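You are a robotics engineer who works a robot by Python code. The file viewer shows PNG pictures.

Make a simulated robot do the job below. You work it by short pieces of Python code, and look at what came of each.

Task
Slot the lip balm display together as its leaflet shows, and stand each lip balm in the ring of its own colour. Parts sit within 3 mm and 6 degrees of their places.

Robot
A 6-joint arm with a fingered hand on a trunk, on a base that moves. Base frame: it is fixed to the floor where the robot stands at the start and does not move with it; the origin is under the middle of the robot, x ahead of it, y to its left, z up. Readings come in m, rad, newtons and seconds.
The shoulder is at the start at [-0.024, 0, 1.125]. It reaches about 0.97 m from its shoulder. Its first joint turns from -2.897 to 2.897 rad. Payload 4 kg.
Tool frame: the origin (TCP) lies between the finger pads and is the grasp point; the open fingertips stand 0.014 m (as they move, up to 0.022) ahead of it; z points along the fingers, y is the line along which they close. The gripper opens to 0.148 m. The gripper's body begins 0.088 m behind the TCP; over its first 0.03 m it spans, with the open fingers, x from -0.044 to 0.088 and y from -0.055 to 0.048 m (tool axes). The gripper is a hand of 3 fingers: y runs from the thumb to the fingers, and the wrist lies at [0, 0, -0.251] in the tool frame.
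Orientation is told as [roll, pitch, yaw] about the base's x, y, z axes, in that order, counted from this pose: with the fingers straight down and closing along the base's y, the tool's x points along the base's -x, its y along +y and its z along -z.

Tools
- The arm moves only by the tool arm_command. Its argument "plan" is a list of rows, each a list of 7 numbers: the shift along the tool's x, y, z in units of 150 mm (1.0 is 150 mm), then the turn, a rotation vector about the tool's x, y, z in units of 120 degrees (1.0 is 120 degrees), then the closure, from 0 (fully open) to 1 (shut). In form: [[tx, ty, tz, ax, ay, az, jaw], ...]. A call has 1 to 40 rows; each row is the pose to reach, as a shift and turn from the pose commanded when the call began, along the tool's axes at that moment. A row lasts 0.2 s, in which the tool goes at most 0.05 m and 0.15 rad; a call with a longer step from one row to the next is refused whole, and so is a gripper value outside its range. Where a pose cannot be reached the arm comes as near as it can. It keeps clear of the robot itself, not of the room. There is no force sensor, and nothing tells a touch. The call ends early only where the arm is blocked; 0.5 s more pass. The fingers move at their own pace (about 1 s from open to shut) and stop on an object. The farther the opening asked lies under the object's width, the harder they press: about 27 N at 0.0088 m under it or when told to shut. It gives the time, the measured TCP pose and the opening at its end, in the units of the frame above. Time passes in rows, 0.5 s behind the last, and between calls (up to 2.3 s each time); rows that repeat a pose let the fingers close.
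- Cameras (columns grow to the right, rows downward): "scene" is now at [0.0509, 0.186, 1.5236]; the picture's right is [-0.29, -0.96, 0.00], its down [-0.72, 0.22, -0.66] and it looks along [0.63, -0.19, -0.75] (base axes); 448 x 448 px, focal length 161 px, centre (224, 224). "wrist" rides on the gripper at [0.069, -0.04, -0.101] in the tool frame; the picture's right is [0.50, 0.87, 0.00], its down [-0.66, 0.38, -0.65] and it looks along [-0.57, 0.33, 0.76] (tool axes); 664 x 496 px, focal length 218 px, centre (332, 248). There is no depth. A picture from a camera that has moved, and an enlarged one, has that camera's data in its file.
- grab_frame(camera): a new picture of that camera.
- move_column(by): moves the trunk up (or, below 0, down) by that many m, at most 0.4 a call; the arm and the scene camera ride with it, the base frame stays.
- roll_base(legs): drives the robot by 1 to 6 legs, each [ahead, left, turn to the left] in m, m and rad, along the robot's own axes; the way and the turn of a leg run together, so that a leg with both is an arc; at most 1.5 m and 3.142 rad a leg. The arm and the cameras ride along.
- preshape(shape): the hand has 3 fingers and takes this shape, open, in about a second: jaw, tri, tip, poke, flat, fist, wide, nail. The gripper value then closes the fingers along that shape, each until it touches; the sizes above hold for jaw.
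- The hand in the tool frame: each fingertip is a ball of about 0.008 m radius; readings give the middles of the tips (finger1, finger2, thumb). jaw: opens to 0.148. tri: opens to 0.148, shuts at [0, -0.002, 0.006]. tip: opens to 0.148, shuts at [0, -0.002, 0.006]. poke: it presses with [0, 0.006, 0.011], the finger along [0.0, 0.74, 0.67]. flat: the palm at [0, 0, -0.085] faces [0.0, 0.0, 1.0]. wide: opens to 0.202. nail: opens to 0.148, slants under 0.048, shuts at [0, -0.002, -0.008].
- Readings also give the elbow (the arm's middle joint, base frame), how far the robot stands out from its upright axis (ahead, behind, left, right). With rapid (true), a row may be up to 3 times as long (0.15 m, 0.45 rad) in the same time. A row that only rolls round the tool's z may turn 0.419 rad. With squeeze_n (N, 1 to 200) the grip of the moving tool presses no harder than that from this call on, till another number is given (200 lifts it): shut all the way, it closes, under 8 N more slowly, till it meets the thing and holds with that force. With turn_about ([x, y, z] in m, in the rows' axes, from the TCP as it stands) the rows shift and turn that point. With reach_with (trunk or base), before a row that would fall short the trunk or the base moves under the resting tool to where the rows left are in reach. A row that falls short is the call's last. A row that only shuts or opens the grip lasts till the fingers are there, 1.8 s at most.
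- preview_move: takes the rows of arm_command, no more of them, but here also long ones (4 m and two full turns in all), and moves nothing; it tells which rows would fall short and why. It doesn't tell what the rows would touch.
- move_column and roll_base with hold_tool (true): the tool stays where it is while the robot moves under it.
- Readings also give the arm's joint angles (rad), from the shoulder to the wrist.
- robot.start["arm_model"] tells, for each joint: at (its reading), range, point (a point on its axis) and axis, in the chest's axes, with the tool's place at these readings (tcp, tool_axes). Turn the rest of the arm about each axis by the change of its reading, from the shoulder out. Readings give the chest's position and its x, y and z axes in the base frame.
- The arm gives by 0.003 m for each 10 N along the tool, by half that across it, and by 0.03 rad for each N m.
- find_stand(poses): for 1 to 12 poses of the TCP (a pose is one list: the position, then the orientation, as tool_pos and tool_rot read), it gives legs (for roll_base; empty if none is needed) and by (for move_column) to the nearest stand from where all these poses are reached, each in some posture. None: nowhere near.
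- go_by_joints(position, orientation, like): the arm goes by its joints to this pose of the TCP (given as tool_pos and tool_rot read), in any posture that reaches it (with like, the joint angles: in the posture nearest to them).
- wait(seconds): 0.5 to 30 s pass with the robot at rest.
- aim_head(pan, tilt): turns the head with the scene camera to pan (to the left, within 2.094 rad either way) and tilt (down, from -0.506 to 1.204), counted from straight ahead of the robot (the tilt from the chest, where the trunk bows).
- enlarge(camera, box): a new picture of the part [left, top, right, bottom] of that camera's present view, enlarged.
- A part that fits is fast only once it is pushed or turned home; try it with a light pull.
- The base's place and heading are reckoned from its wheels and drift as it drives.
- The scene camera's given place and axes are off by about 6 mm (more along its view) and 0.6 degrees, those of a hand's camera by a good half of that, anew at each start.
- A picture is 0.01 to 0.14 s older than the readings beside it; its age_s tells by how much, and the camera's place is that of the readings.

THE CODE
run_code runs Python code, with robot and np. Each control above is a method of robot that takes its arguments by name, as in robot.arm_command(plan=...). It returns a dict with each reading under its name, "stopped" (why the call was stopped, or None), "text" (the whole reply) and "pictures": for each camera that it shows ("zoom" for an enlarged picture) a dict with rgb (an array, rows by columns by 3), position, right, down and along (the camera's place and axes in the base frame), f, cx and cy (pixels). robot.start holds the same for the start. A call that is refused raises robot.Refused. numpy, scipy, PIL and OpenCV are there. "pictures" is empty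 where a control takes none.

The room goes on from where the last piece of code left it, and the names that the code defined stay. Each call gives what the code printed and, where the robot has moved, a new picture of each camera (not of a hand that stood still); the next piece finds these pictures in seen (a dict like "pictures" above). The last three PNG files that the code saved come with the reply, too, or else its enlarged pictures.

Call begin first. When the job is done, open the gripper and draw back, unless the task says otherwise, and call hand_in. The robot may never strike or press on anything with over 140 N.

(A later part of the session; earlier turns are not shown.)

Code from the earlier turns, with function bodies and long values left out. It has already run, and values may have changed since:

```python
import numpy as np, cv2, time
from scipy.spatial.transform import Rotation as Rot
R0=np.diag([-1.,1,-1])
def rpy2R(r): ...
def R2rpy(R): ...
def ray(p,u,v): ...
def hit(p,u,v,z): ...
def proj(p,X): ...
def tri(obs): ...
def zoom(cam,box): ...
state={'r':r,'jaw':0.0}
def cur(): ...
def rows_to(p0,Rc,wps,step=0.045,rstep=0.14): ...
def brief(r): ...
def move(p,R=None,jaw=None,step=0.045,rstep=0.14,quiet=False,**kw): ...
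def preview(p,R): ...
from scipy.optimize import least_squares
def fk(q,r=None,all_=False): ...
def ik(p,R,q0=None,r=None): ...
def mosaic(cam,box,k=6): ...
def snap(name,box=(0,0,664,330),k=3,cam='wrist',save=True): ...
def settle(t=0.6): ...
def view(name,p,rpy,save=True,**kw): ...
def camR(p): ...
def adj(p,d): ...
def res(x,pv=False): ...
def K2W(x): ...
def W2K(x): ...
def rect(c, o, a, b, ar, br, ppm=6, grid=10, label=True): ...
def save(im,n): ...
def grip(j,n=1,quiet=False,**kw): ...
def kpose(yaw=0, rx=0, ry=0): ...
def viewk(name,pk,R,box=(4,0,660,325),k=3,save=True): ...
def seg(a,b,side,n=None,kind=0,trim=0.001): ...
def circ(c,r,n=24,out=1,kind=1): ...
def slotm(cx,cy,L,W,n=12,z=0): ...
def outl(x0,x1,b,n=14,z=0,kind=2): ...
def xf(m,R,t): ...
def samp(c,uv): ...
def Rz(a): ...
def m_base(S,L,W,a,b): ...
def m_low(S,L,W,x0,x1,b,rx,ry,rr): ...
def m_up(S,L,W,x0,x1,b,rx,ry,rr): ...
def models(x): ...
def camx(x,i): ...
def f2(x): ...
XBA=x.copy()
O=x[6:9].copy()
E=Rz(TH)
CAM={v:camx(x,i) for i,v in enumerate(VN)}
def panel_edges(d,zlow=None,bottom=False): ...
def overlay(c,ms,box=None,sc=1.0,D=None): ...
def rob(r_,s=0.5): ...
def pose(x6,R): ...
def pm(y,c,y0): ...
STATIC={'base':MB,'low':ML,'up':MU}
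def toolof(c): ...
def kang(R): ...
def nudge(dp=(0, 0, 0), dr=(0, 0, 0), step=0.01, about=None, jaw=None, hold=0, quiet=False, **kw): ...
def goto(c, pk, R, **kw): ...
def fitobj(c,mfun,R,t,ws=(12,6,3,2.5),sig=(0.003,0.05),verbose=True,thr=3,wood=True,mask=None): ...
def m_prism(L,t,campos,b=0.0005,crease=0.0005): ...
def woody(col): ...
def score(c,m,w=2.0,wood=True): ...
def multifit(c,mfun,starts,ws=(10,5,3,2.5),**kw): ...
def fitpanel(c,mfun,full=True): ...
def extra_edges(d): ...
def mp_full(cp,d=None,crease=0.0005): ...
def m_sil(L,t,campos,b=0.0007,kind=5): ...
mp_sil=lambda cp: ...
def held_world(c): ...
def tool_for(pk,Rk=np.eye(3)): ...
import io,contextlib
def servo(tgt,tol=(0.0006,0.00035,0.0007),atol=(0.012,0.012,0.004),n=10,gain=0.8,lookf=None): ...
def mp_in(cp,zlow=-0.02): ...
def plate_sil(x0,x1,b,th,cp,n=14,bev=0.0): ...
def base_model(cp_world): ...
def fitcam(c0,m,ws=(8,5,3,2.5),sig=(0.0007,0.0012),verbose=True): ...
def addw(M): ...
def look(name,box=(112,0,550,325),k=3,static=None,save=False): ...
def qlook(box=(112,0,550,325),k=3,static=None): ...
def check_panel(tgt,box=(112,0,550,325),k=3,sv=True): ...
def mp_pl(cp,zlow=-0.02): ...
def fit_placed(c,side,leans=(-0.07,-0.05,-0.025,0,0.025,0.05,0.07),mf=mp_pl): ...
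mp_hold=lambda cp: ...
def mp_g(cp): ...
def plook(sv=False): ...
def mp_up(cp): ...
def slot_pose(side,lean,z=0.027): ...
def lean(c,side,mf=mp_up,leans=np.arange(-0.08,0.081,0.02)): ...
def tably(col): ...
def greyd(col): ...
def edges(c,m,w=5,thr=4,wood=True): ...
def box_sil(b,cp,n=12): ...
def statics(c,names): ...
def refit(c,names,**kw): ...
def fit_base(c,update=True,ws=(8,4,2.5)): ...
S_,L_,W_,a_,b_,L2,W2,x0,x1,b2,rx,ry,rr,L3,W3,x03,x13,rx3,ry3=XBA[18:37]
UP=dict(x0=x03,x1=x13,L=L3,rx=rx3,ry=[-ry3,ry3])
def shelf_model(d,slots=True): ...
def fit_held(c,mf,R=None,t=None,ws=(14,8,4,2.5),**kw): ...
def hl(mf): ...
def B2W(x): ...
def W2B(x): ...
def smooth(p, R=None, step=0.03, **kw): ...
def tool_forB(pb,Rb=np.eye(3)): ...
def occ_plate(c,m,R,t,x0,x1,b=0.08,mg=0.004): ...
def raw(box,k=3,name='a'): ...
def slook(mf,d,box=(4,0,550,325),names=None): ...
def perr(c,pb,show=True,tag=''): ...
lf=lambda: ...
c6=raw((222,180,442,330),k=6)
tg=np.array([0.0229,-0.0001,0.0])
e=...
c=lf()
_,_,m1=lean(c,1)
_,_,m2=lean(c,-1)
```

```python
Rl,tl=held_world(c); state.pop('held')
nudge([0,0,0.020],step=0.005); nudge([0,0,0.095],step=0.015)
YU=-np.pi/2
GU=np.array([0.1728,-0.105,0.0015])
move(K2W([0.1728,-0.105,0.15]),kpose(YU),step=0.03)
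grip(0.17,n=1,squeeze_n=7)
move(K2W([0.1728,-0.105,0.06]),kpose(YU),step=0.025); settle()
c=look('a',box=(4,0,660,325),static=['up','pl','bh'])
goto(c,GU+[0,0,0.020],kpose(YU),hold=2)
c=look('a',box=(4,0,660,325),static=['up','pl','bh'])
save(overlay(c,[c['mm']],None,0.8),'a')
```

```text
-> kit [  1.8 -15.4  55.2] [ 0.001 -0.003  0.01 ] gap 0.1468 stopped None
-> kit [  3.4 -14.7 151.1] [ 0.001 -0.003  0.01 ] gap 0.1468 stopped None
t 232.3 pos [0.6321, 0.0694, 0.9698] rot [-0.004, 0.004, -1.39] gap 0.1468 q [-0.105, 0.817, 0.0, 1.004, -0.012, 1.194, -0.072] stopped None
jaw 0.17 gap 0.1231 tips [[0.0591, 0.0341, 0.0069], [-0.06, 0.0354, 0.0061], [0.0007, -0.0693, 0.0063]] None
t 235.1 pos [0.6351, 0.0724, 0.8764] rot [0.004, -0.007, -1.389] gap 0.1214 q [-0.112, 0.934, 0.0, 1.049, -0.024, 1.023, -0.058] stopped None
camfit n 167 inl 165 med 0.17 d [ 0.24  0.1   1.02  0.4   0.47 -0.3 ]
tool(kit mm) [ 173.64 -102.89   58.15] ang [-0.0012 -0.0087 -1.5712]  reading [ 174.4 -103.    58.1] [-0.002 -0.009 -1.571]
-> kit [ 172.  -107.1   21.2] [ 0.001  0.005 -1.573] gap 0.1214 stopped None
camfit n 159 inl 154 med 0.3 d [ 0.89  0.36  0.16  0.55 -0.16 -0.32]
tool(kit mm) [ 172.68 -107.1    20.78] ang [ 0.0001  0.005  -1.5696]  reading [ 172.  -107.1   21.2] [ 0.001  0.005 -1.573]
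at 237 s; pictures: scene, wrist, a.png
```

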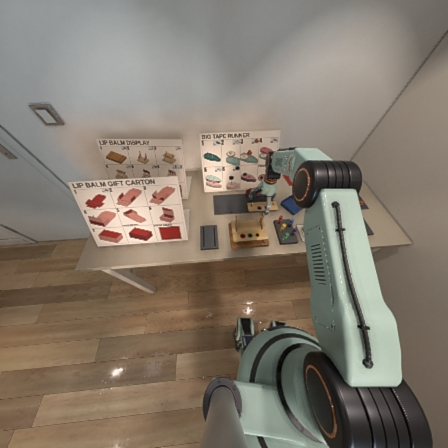

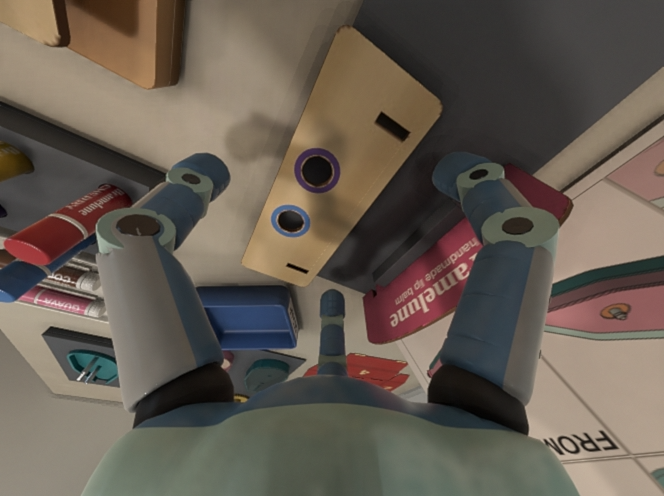

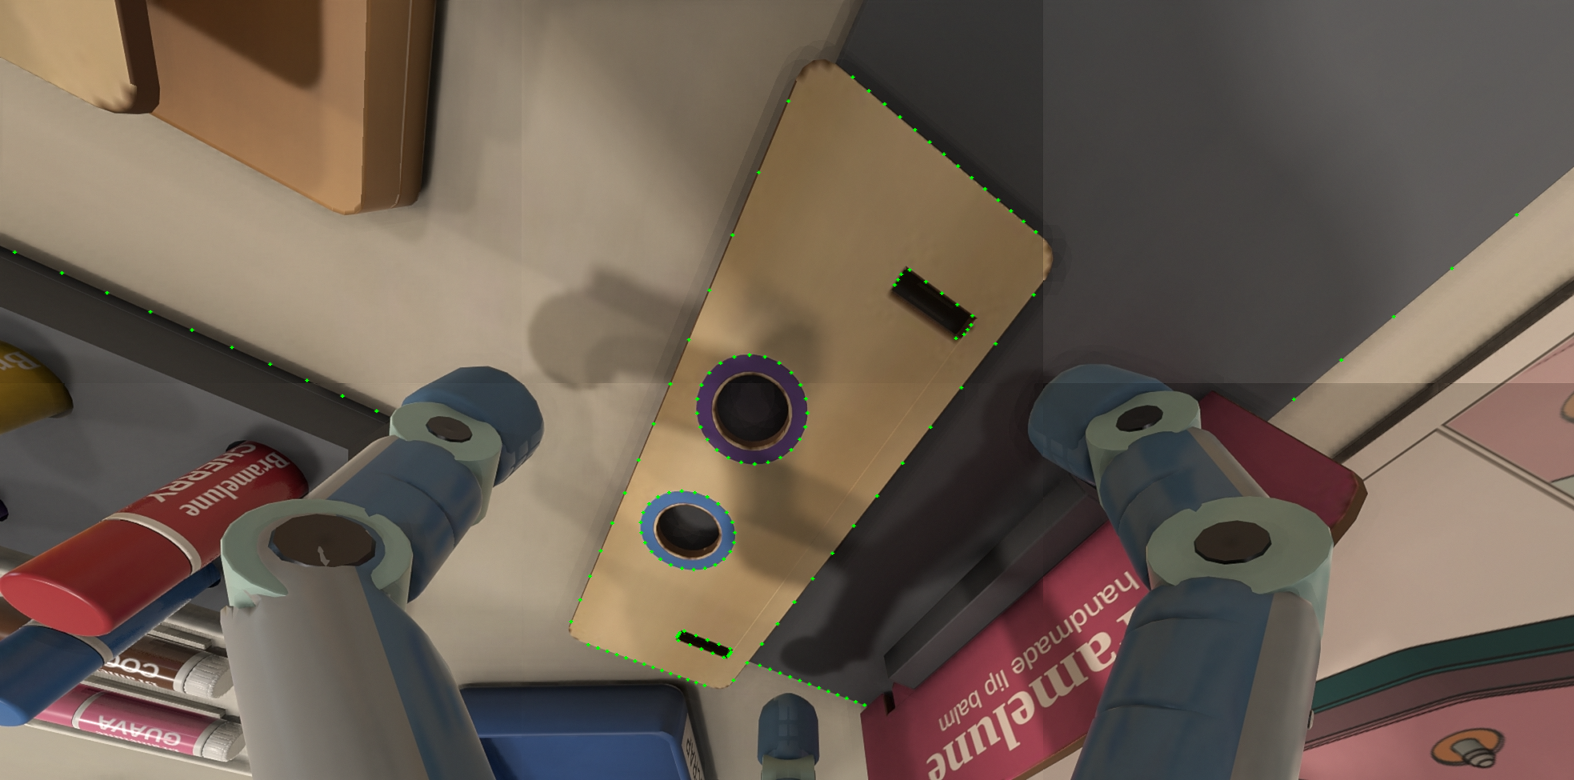

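```python
mup=shelf_model(UP)
goto(c,GU+[0,0,0.007],kpose(YU,ry=0.002),step=0.005,hold=2)
c=look('a',static=['up','pl','bh'])
goto(c,GU,kpose(YU,ry=0.002),step=0.003,hold=2)
c=look('a',static=['up','pl','bh'])
grip(0.3,n=2,squeeze_n=6)
grip(1.0,n=6,squeeze_n=6)
STATIC.pop('up')
c=look('a',box=(4,0,660,325),static=['pl','bh','base'])
R,t,mm=fit_held(c,mup,Rz(XBA[17]),XBA[14:17],ws=(25,14,8,4,2.5))
save(overlay(c,[c['mm'],mm],(300,0,1700,975),1),'a')
```

```text
-> kit [ 171.3 -105.4    8. ] [ 0.001  0.005 -1.573] gap 0.1214 stopped None
camfit n 145 inl 140 med 0.39 d [ 0.87  0.14  1.2   0.36 -0.3  -0.01]
tool(kit mm) [ 171.96 -104.66    7.87] ang [ 0.0018  0.0042 -1.5697]  reading [ 171.3 -105.4    8. ] [ 0.001  0.005 -1.573]
-> kit [ 173.6 -105.4    2.4] [-0.008 -0.002 -1.572] gap 0.1214 stopped None
camfit n 142 inl 108 med 0.48 d [ 0.23 -0.66  0.21  0.18 -0.28 -0.1 ]
tool(kit mm) [ 174.05 -106.05    1.52] ang [-0.0067 -0.001  -1.5705]  reading [ 173.6 -105.4    2.4] [-0.008 -0.002 -1.572]
jaw 0.3 gap 0.1 tips [[0.0472, 0.0266, 0.0061], [-0.0467, 0.0273, 0.007], [0.0, -0.0592, 0.0071]] None
jaw 1.0 gap 0.046 tips [[0.0199, 0.0118, 0.003], [-0.0183, 0.0105, 0.0033], [0.0004, -0.0307, 0.0041]] None
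camfit n 28 inl 28 med 0.28 d [ 0.23 -0.66  0.11  0.12 -0.38 -0.93]
tool(kit mm) [ 174.11 -105.94    1.6 ] ang [-0.0074 -0.0009 -1.57  ]  reading [ 173.6 -105.3    2.5] [-0.008 -0.002 -1.572]
obj n 12 inl 11 med 0.26 pos [ 168.78 -105.57    2.35] ang [-0.0092  0.0034 -0.1014] sd [ 0.04  0.04  0.21  2.89 13.24  0.98]
   in tool [ 0.37 -5.34 -0.73] [-0.0025 -0.0032  1.4686]
at 243 s; pictures: scene, wrist, a.png
```

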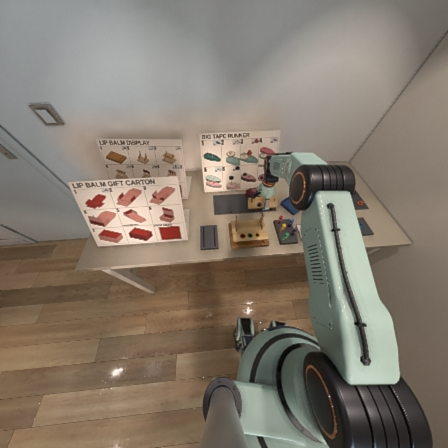

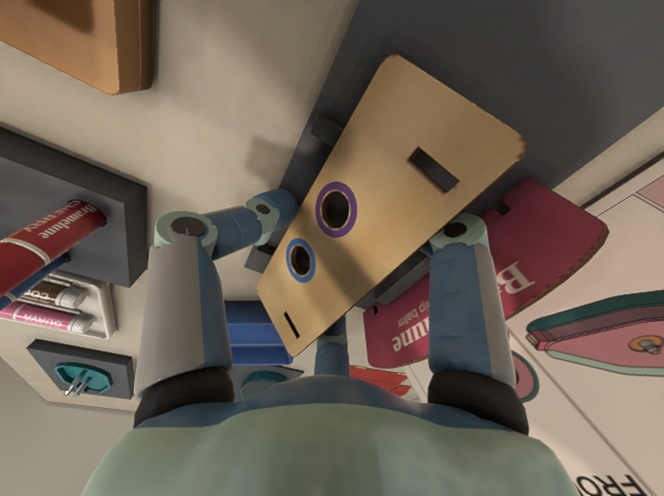

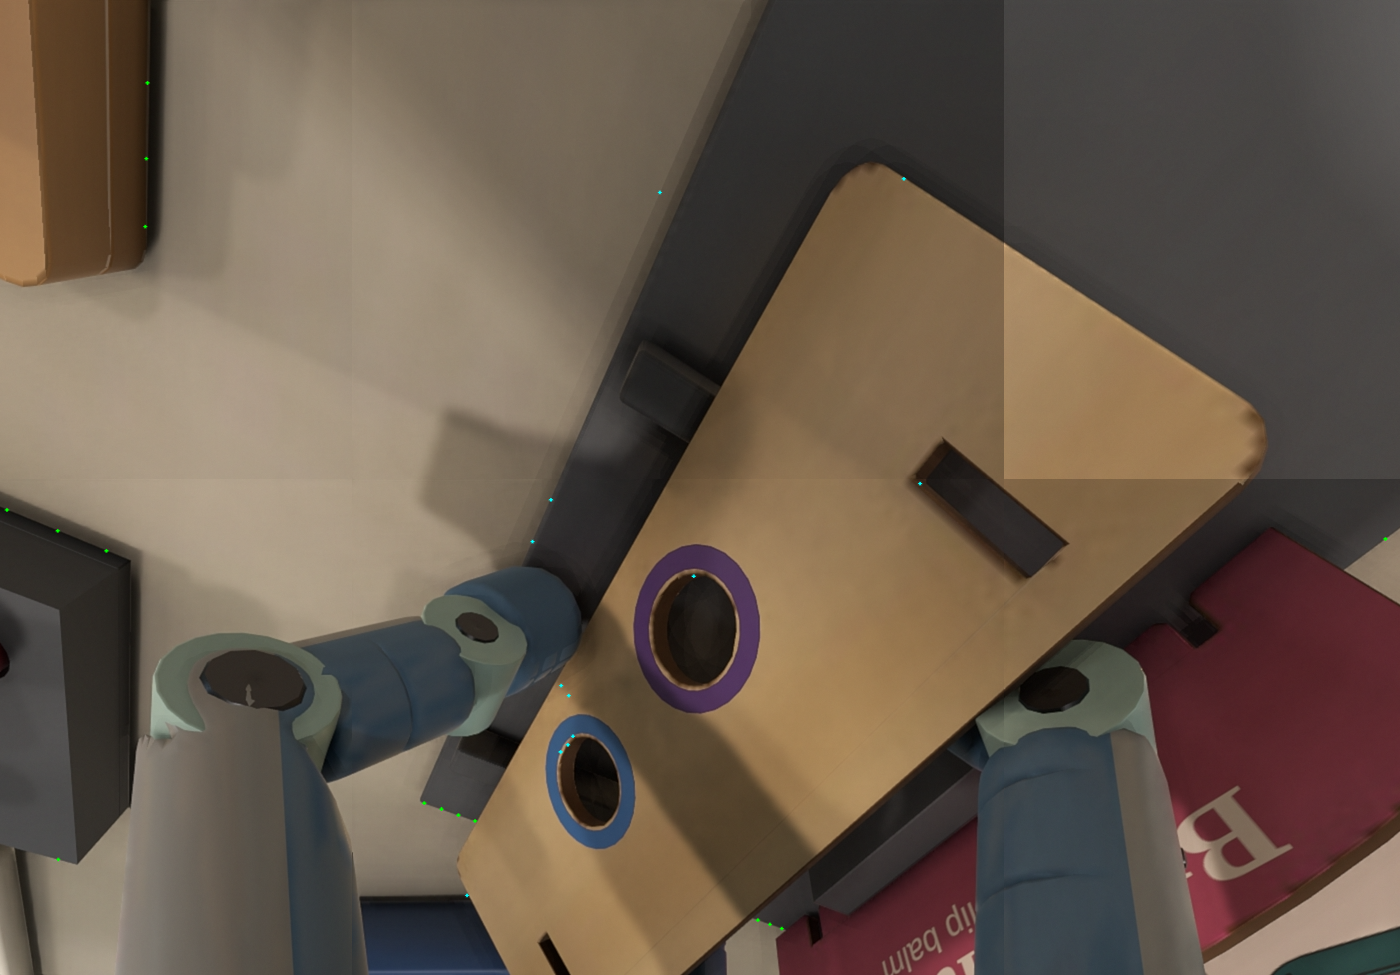

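```python
def pnp(c,X,uv,R,t):
    X=np.array(X,float);uv=np.array(uv,float)
    def f(d): return (proj(c,X@(Rot.from_rotvec(d[3:]).as_matrix()@R).T+t+d[:3])-uv).ravel()
    s=least_squares(f,np.zeros(6),x_scale=0.01); print('pnp res',np.abs(s.fun).max().round(1))
    return Rot.from_rotvec(s.x[3:]).as_matrix()@R,t+s.x[:3]
X=[[rx3,0.02,0],[rx3,-0.02,0],[-0.0095,0.0626,0],[0.0095,0.0626,0],[0.0095,0.0574,0],[-0.0095,0.0574,0]]
uv=np.array([[697,628],[590,781],[946,438],[1068,544],[1029,578],[911,477]])+[300,0]
R,t=pnp(c,X,uv,E@Rot.from_euler('y',-0.6).as_matrix(),K2W([0.185,-0.105,0.025]))
R,t,mm=fit_held(c,mup,R,t,ws=(10,6,3))
for p in ([x03,0.08,-0.004],[x03,-0.08,-0.004],[x13,0.08,-0.004],[x13,-0.08,-0.004]): print(W2K(t+R@p)*1000)
for v,uvp in (('a',(943,343)),('a',(921,393)),('a',(765,728))): print('rail',W2K(hit(CAM[v],*uvp,O[2]-0.0061))*1000)
z=zoom('scene',[235,170,295,230]); save(z['rgb'],'b')
save(overlay(c,[mm],(300,0,1700,975),0.7),'a')
```

```text
pnp res 2.8
obj n 144 inl 125 med 0.34 pos [ 177.74 -104.22   28.44] ang [-0.0065 -0.8657 -0.0106] sd [0.02 0.01 0.03 0.57 1.14 0.32]
   in tool [  1.58   3.52 -26.86] [ 0.6764 -0.6795  1.4485]
[154.1208 -23.9799  -6.7263]
[ 152.2054 -183.9682   -6.4981]
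[192.7207 -24.3773  38.6374]
[ 190.8053 -184.3657   38.8657]
rail [138.2564 -55.2395  -6.1   ]
rail [138.3746 -62.684   -6.1   ]
rail [ 137.9442 -138.9546   -6.1   ]
at 243 s; pictures: b.png, a.png
```

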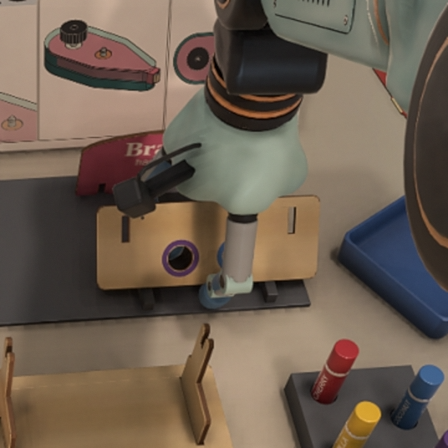

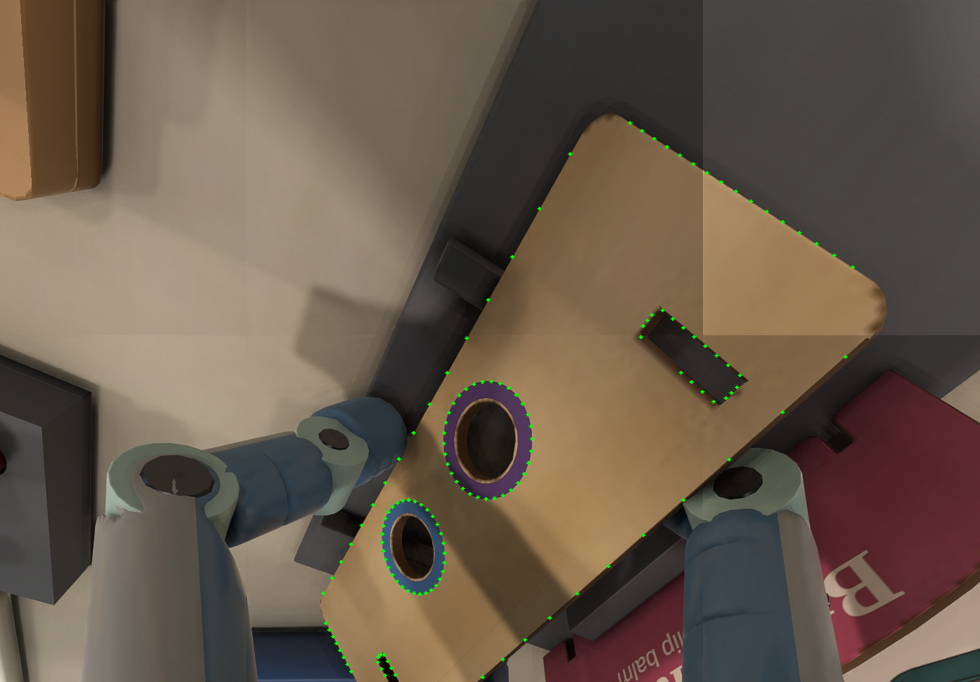

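```python
def ramp(js,**kw):
    r=robot.arm_command(plan=[[0,0,0,0,0,0,float(j)] for j in js],**kw); state['r']=r; state['jaw']=float(js[-1])
    print('jaw',round(js[-1],3),'gap',r['finger_gap'],'tips',r['fingertips'],r['stopped']); return r
ramp(np.arange(0.68,0.44,-0.025))
c=look('a',box=(4,0,660,325),static=['pl','bh','base'])
st=[]
for th in np.arange(0.1,0.9,0.08):
    for xf_ in (0.135,0.141,0.147,0.153):
        R=E@Rot.from_euler('y',-th).as_matrix(); st.append((R,K2W([xf_,-0.104,-0.0062])-R@[x03,0,-0.004]))
best=sorted(st,key=lambda s_:-score(c,xf(mup(s_[0].T@(c['position']-s_[1])),*s_),w=12))[:8]
R,t,mm=multifit(c,mup,best,ws=(25,14,8,4))
for p in ([x03,0.08,-0.004],[x03,-0.08,-0.004],[x13,0.08,-0.004],[x13,-0.08,-0.004]): print(W2K(t+R@p)*1000)
save(overlay(c,[mm],(300,0,1700,975),0.7),'a')
```

```text
jaw 0.455 gap 0.0799 tips [[0.0414, 0.0237, 0.0062], [-0.0413, 0.0232, 0.0061], [0.0, -0.0479, 0.0056]] None
camfit n 26 inl 25 med 0.19 d [ 0.27 -0.69  0.13 -0.04 -0.54 -1.04]
tool(kit mm) [ 174.14 -105.93    1.58] ang [-0.0076 -0.001  -1.57  ]  reading [ 173.6 -105.3    2.4] [-0.008 -0.002 -1.572]
obj n 171 inl 150 med 0.32 pos [ 175.82 -103.99    4.55] ang [-0.0001 -0.1744 -0.002 ] sd [0.02 0.01 0.03 0.58 1.38 0.31]
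[134.6896 -23.9096  -6.776 ]
[ 134.3734 -183.9093   -6.795 ]
[193.3513 -24.0268   3.5573]
[ 193.0351 -184.0265    3.5383]
at 247 s; pictures: scene, wrist, a.png
```

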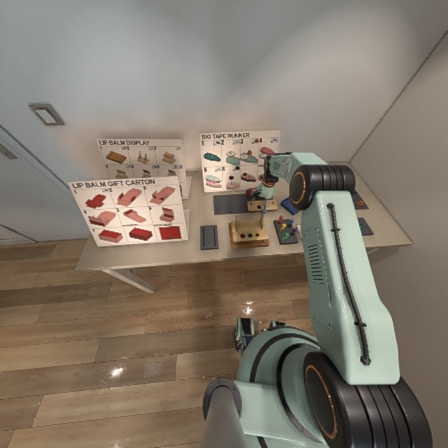

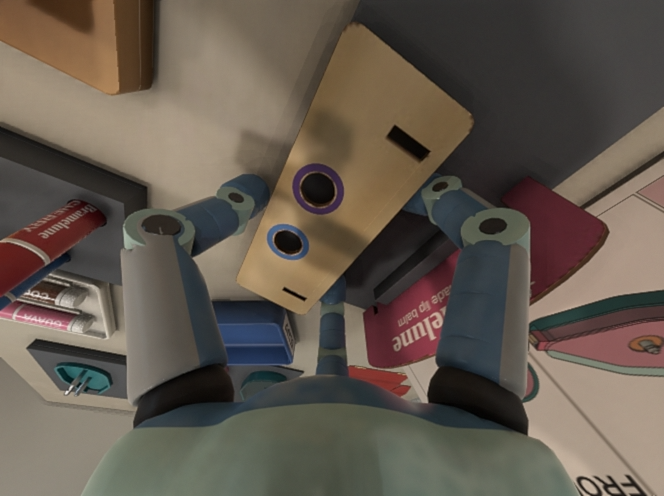

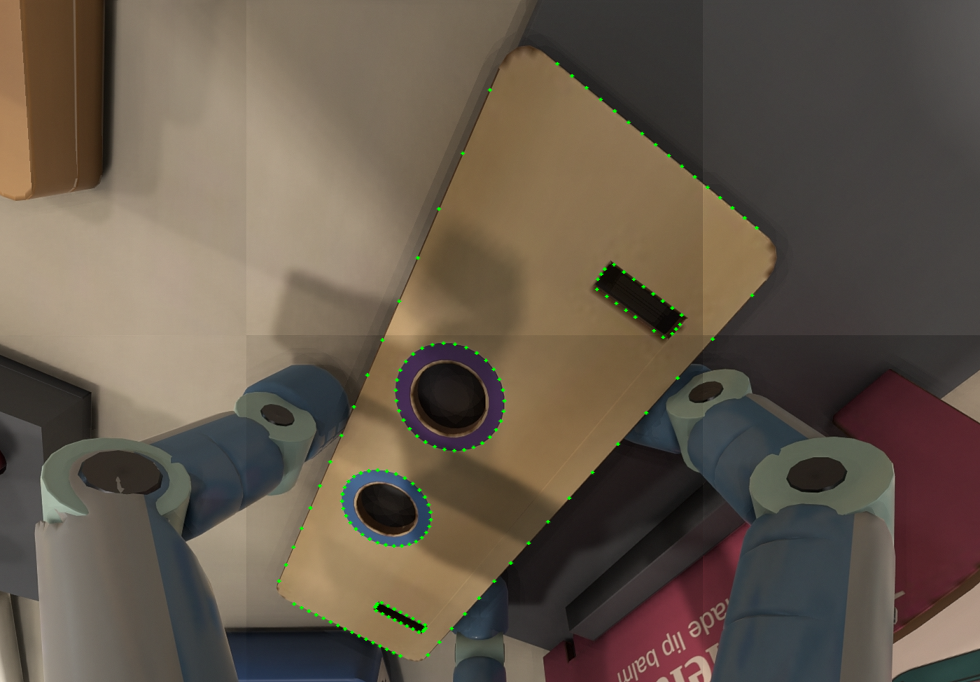

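```python
ramp(np.arange(0.43,0.14,-0.025))
nudge([0,0,0.05],step=0.008,hold=2)
c=look('a',box=(4,0,660,325),static=['pl','bh','base'])
R,t,mm=multifit(c,mup,[(E,K2W([x_,-0.104,-0.0021])) for x_ in (0.167,0.170,0.173,0.176)],ws=(25,14,8,4))
UPW=(R,t)
for v,uvp in (('v4',(822,595)),('v4',(660,402)),('v4',(688,690)),('v3',(378,545)),('v3',(85,322)),('v3',(247,658))): print('tray',W2K(hit(CAM[v],*uvp,O[2]+0.002))*1000)
save(overlay(c,[c['mm'],mm],None,0.7),'a')
```

```text
jaw 0.155 gap 0.125 tips [[0.0609, 0.0346, 0.0059], [-0.0616, 0.0355, 0.0057], [0.0003, -0.0704, 0.0067]] None
-> kit [ 174.3 -104.8   52. ] [-0.008 -0.002 -1.572] gap 0.1251 stopped None
camfit n 41 inl 40 med 0.09 d [-0.25 -0.28  0.27  0.26 -0.1  -1.5 ]
tool(kit mm) [ 174.07 -104.98   51.26] ang [-0.0072 -0.0014 -1.5708]  reading [ 174.3 -104.8   52. ] [-0.008 -0.002 -1.572]
obj n 171 inl 164 med 0.22 pos [ 174.34 -104.04   -2.2 ] ang [ 0.0015  0.0028 -0.0022] sd [0.02 0.01 0.05 0.88 1.9  0.37]
tray [ 172.5989 -205.9498    2.    ]
tray [  93.6126 -251.9432    2.    ]
tray [ 223.9724 -282.1387    2.    ]
tray [ 171.2192 -191.1027    2.    ]
tray [  95.5558 -238.4268    2.    ]
tray [ 223.528  -283.8379    2.    ]
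at 254 s; pictures: scene, wrist, a.png
```

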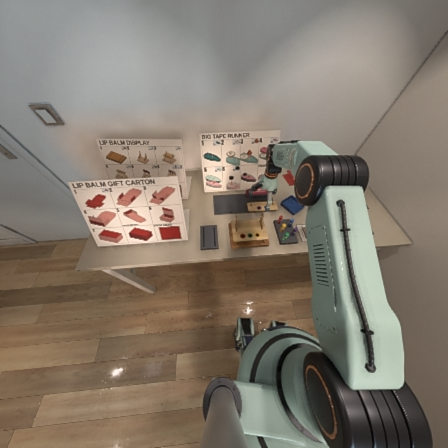

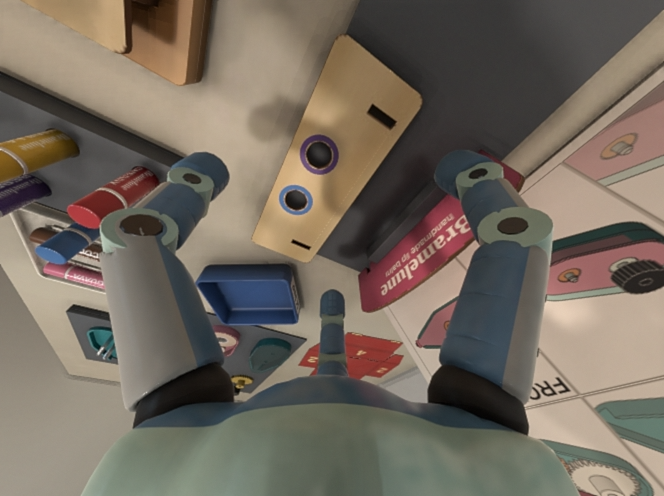

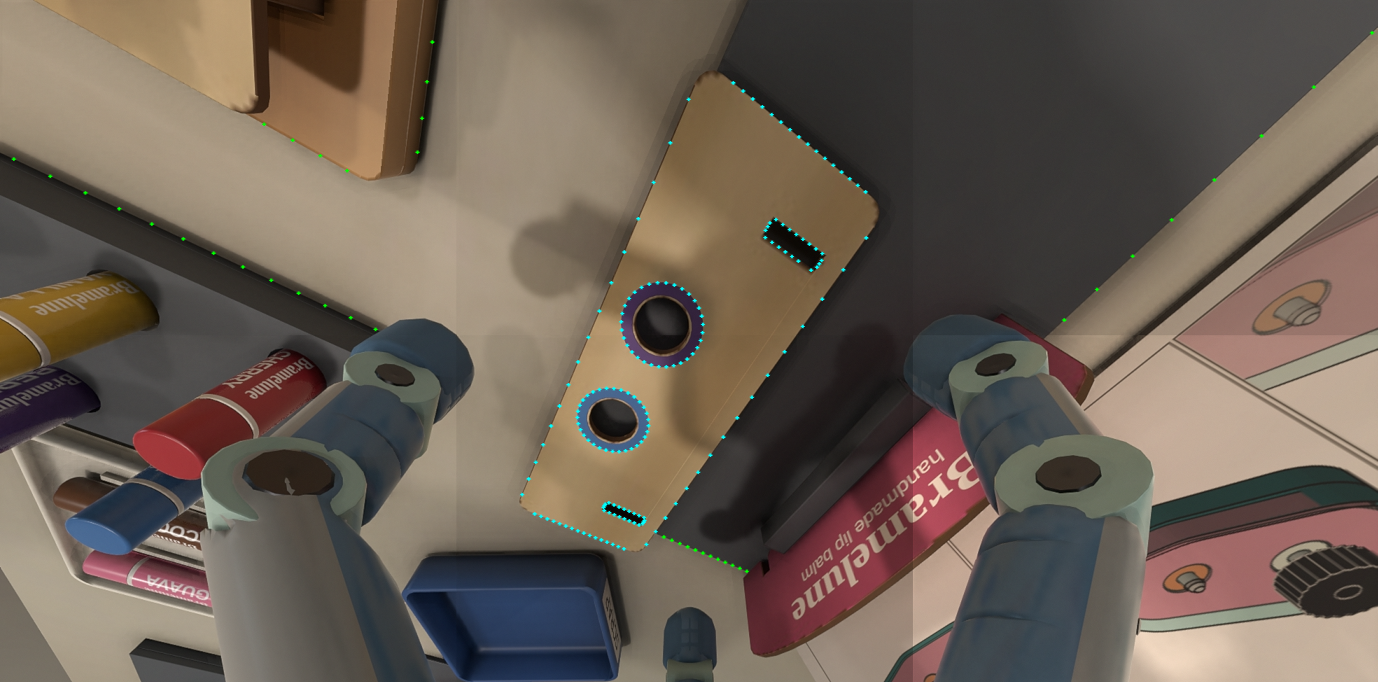

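```python
STATIC['up']=xf(m_up(0.12,L3,W3,x03,x13,b2,rx3,ry3,rr),*UPW)
GU=np.array([0.1615,-0.1485,0.0023])
nudge([0,0,0.04],step=0.02)
move(K2W(GU+[0,0,0.09]),kpose(0),step=0.03)
grip(0.38)
move(K2W(GU+[0,0,0.05]),kpose(0),step=0.02); settle()
c=look('a',box=(4,0,660,325),static=['up','pl','bh'])
goto(c,GU+[0,0,0.018],kpose(0),hold=2)
c=look('a',box=(4,0,660,325),static=['up','pl','bh'])
save(overlay(c,[c['mm']],None,0.8),'a')
```

```text
-> kit [ 172.9 -103.4   91.6] [-0.006 -0.003 -1.572] gap 0.1251 stopped None
t 258.2 pos [0.6319, 0.0237, 0.9122] rot [0.002, -0.004, 0.185] gap 0.1251 q [-0.035, 0.862, 0.0, 1.082, -0.002, 1.059, -1.719] stopped None
jaw 0.38 gap 0.0918 tips [[0.0461, 0.0265, 0.0056], [-0.0456, 0.027, 0.0063], [0.0, -0.0538, 0.0063]] None
t 260.9 pos [0.6327, 0.0236, 0.8704] rot [0.002, -0.003, 0.181] gap 0.0915 q [-0.035, 0.925, 0.0, 1.086, -0.002, 0.997, -1.717] stopped None
camfit n 149 inl 146 med 0.11 d [-0.91  0.86  0.33  0.22 -0.61 -0.43]
tool(kit mm) [ 162.3  -150.36   51.82] ang [ 0.0025 -0.0027 -0.0003]  reading [ 163.  -150.4   52. ] [ 0.002 -0.003 -0.001]
-> kit [ 158.5 -146.7   20.1] [-0.002  0.001 -0.   ] gap 0.0915 stopped None
camfit n 143 inl 139 med 0.16 d [-1.07 -0.15  0.89  0.29 -0.61  0.04]
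tool(kit mm) [ 159.09 -146.47   19.61] ang [-0.0027  0.0019  0.0001]  reading [ 158.5 -146.7   20.1] [-0.002  0.001 -0.   ]
at 263 s; pictures: scene, wrist, a.png
```

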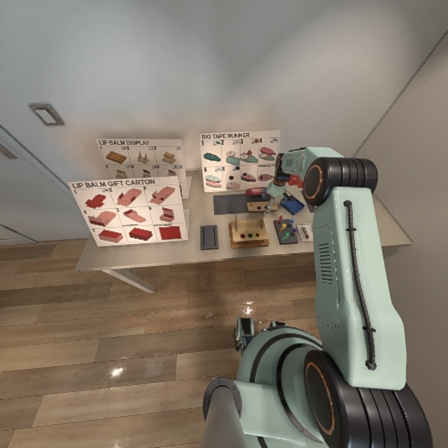

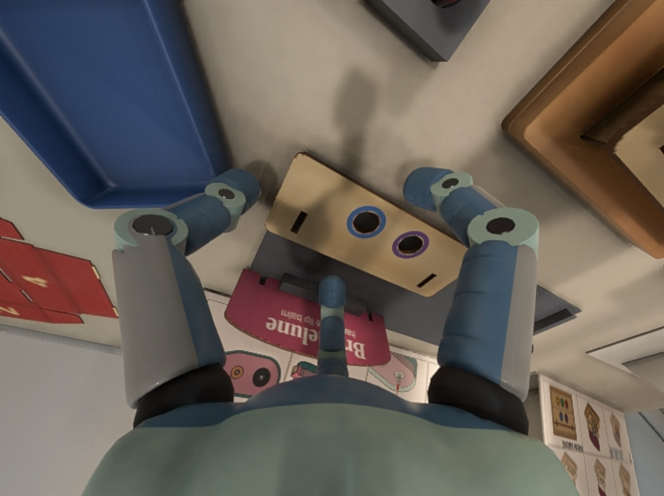

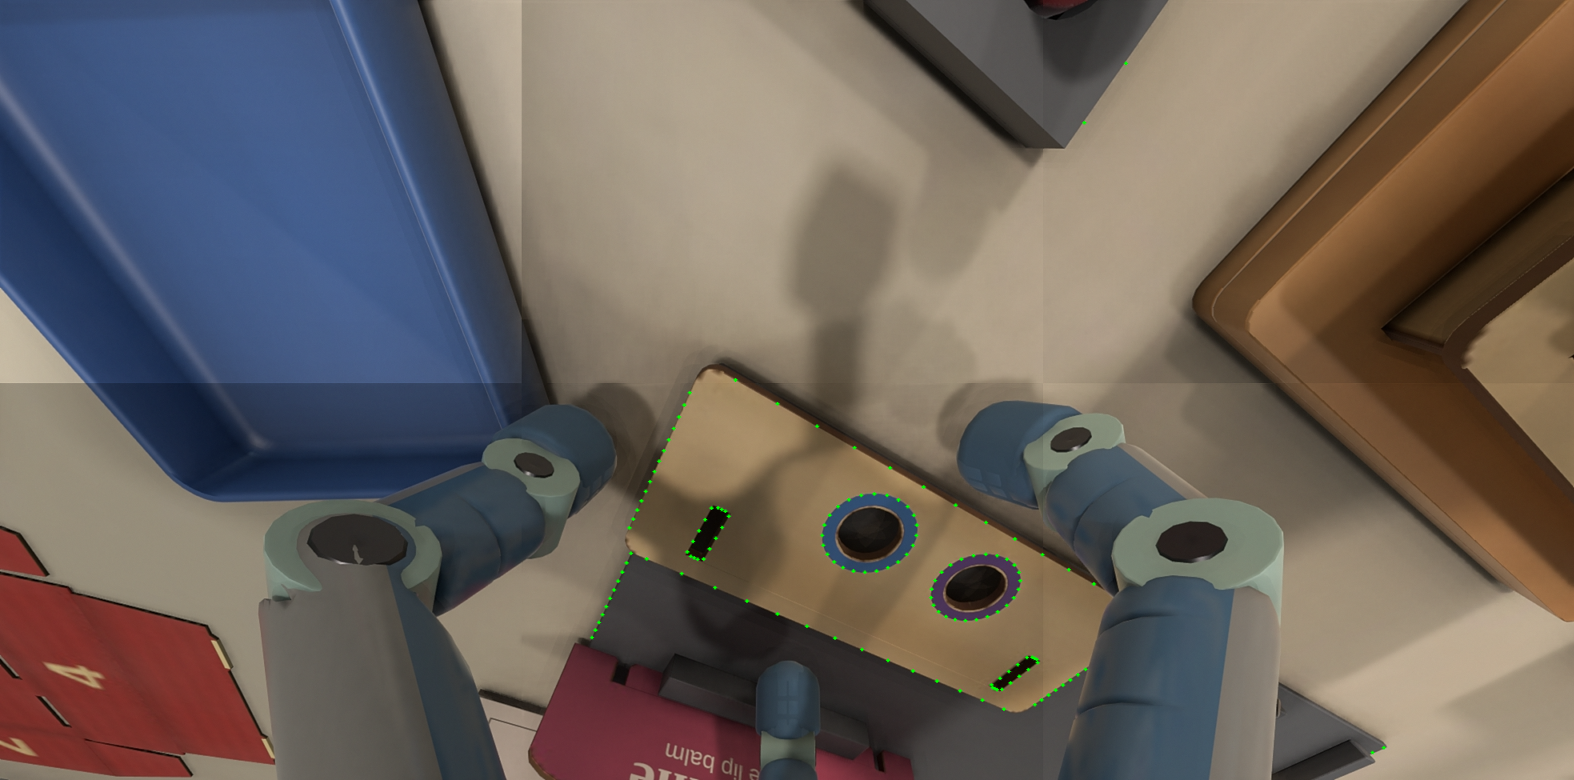

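```python
for z in (-0.02,0.0,0.005):
    print(z,[ (W2K(hit(c,u/0.8,v/0.8,O[2]+z))*1000).round(0)[:2] for u,v in ((420,0),(545,395),(360,0),(508,420))])
def tservo(pk,R,names,n=4,tol=0.0007,atol=0.006,box=(112,0,550,325)):
    for i in range(n):
        with contextlib.redirect_stdout(io.StringIO()): c=look('a',box=box,static=names)
        p,Rt=c['tool']; e=W2K(p)-np.array(pk); a=E.T@Rot.from_matrix(Rt@R.T).as_rotvec()
        print(i,'err',(e*1000).round(2),(a*1000).round(1),c['fit'][:2])
        if (np.all(np.abs(e)<tol) and np.all(np.abs(a)<atol)) or i==n-1: break
        g_=np.where(np.abs(e)>0.003,1.0,0.8)
        nudge(-g_*np.where(np.abs(e)>np.array(tol)*0.6,e,0),-0.7*np.where(np.abs(a)>atol*0.8,a,0),step=0.004,hold=2,quiet=True)
    return c
c=tservo(GU+[0,0,0.012],kpose(0),['up','pl','bh'],n=3,tol=0.0012)
c=tservo(GU,kpose(0),['up','pl','bh'],n=6,tol=np.array([0.0008,0.001,0.0005]))
save(overlay(c,[c['mm']],None,0.8),'a')
```

```text
-0.02 [array([ 106., -253.]), array([ 167., -217.]), array([ 111., -263.]), array([ 179., -225.])]
0.0 [array([ 103., -244.]), array([ 156., -213.]), array([ 108., -252.]), array([ 166., -219.])]
0.005 [array([ 103., -241.]), array([ 153., -212.]), array([ 107., -249.]), array([ 163., -218.])]
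0 err [-2.41  2.03  5.31] [-2.3  2.   0. ] (141, 139)
1 err [ 0.22  0.1  -0.16] [-2.8  3.  -0.4] (138, 136)
0 err [ 0.22  0.1  11.83] [-2.8  3.  -0.5] (137, 136)
1 err [-0.13 -0.74  0.33] [-2.7  2.7  1.1] (133, 128)
at 265 s; pictures: scene, wrist, a.png
```

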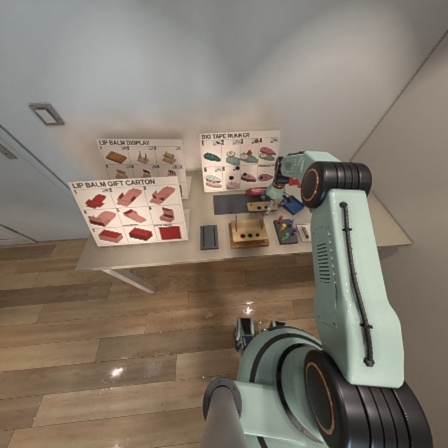

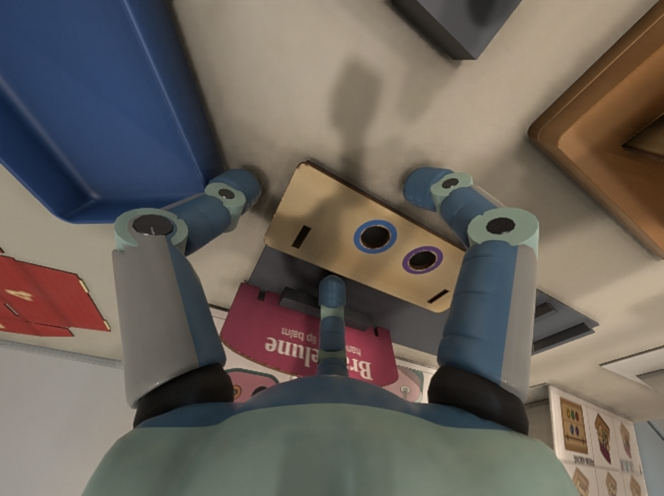

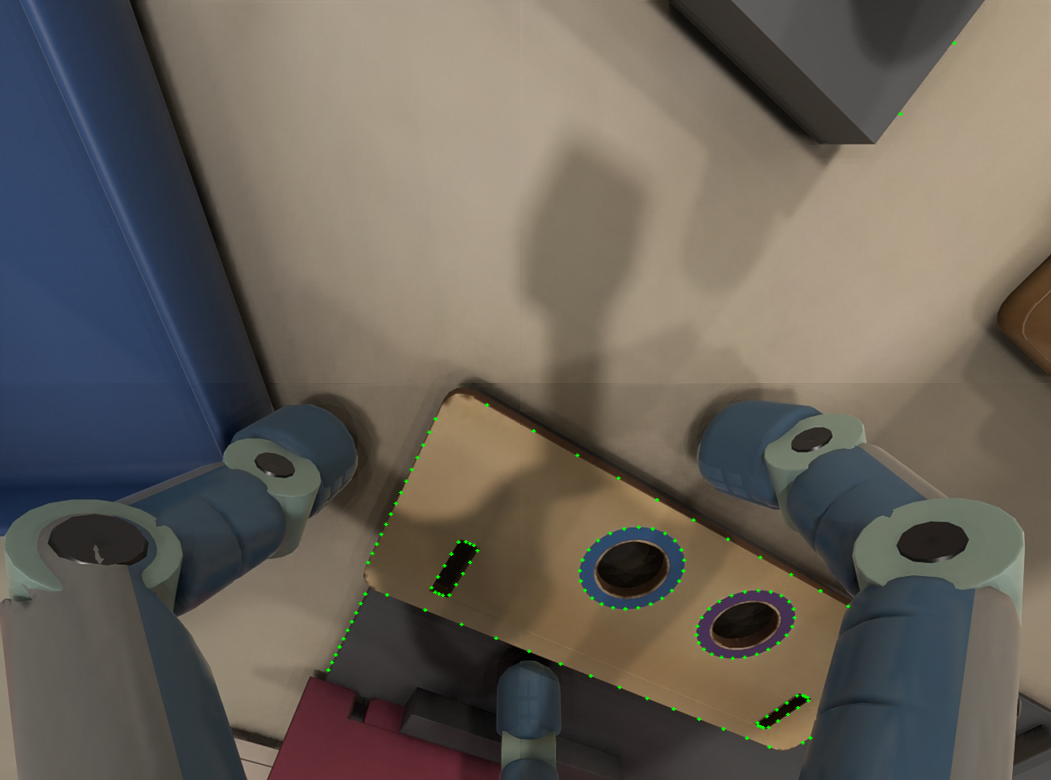

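```python
grip(0.46,n=2,squeeze_n=5)
grip(0.58,n=5,squeeze_n=5)
UPM=STATIC.pop('up')
c=look('a',box=(112,0,550,325),static=['pl','bh','base'])
R,t,mm=fit_held(c,mup,*UPW,ws=(25,14,8,4,2.5))
save(overlay(c,[c['mm'],mm],(0,300,1313,975),1),'a')
```

```text
jaw 0.46 gap 0.0799 tips [[0.0411, 0.0241, 0.0063], [-0.0419, 0.0245, 0.0064], [-0.0004, -0.048, 0.0057]] None
jaw 0.58 gap 0.0668 tips [[0.0361, 0.0208, 0.0058], [-0.0365, 0.0195, 0.0056], [0.0006, -0.0414, 0.0059]] None
camfit n 12 inl 11 med 0.1 d [ 0.5  -0.27 -0.71  0.24  0.17  0.22]
tool(kit mm) [ 160.3  -149.42    2.35] ang [-0.0037  0.0026  0.0028]  reading [ 162.  -149.8    2.8] [-0.003  0.001 -0.   ]
obj n 139 inl 134 med 0.23 pos [ 173.21 -103.63   -2.12] ang [-0.0005  0.0033  0.0022] sd [0.02 0.03 0.04 0.65 0.94 0.51]
   in tool [-13.05  45.76   4.27] [ 0.0031  0.0007 -0.0006]
at 267 s; pictures: scene, wrist, a.png
```

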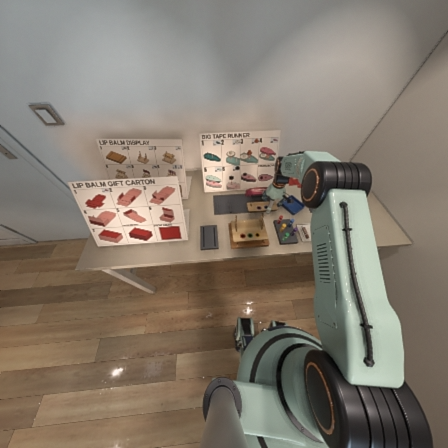

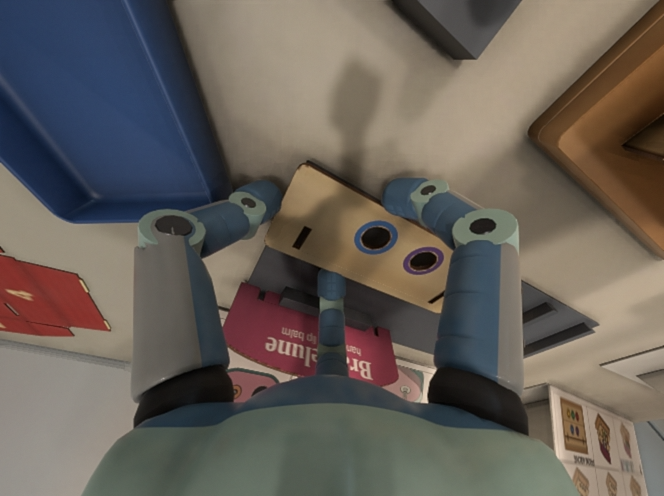

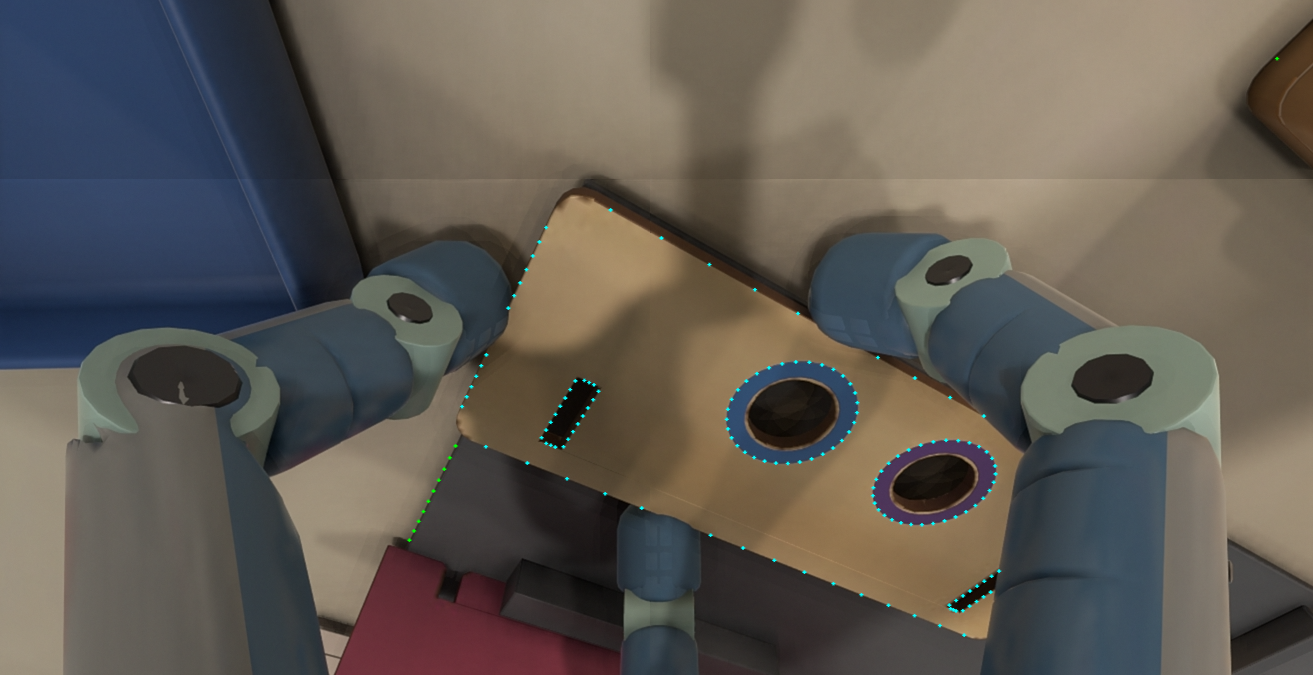

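```python
def hl(mf):
    c=raw((112,0,550,325))
    with contextlib.redirect_stdout(io.StringIO()): R,t,mm=fit_held(c,mf,ws=(20,10,5,2.5))
    print(state['r']['time_s'],'in tool',(state['held'][1]*1000).round(2),Rot.from_matrix(R0@state['held'][0]).as_rotvec().round(4),state['r']['finger_gap'],len(mm))
    return c,mm
nudge([0,0,0.006],step=0.002,hold=3); c,mm=hl(mup)
for i in range(3):
    settle(2.5); c,mm=hl(mup)
save(overlay(c,[mm],(0,300,1313,975),0.7),'a')
```

```text
-> kit [ 159.9 -148.1   10.9] [-0.003  0.001 -0.   ] gap 0.0668 stopped None
269.0 in tool [-13.03  45.76   4.25] [ 0.0033  0.001  -0.0002] 0.0668 134
271.5 in tool [-12.85  45.98   4.37] [0.0019 0.0006 0.0033] 0.0668 135
274.0 in tool [-13.11  46.12   4.5 ] [-0.0009  0.0006 -0.0012] 0.0665 136
276.5 in tool [-12.91  46.28   4.72] [-0.0058  0.0014  0.0031] 0.0669 136
at 277 s; pictures: scene, wrist, a.png
```

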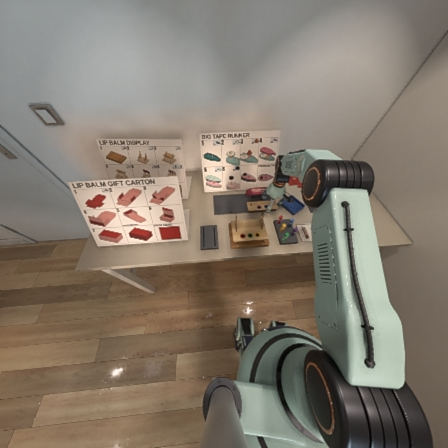

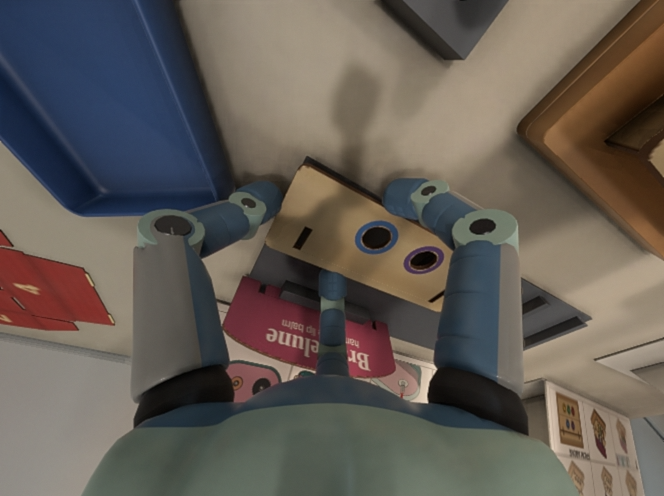

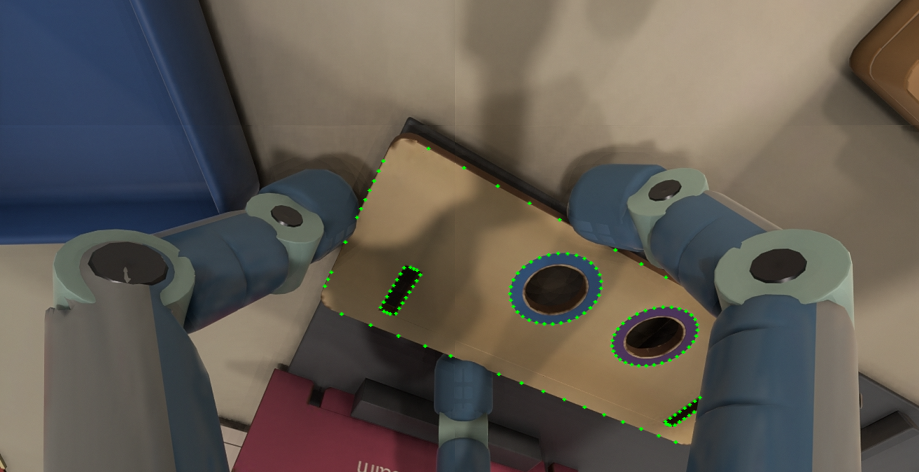

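```python
grip(0.62,n=2,squeeze_n=9); c,mm=hl(mup)
for i in range(3):
    settle(2.0); c,mm=hl(mup)
save(overlay(c,[mm],(0,300,1313,975),0.7),'a')
```

```text
jaw 0.62 gap 0.0658 tips [[0.0354, 0.0213, 0.0058], [-0.0353, 0.0202, 0.0061], [0.0004, -0.0374, 0.0052]] None
277.2 in tool [-12.88  47.39   4.92] [-0.02    0.0025  0.0016] 0.0658 136
279.2 in tool [-12.86  47.49   4.85] [-0.017   0.0027  0.0019] 0.065 135
281.2 in tool [-13.45  47.18   4.71] [-0.0135  0.0023 -0.0059] 0.066 138
283.2 in tool [-12.79  47.16   4.24] [ 0.0017 -0.0025  0.0032] 0.065 132
at 283 s; pictures: scene, wrist, a.png
```

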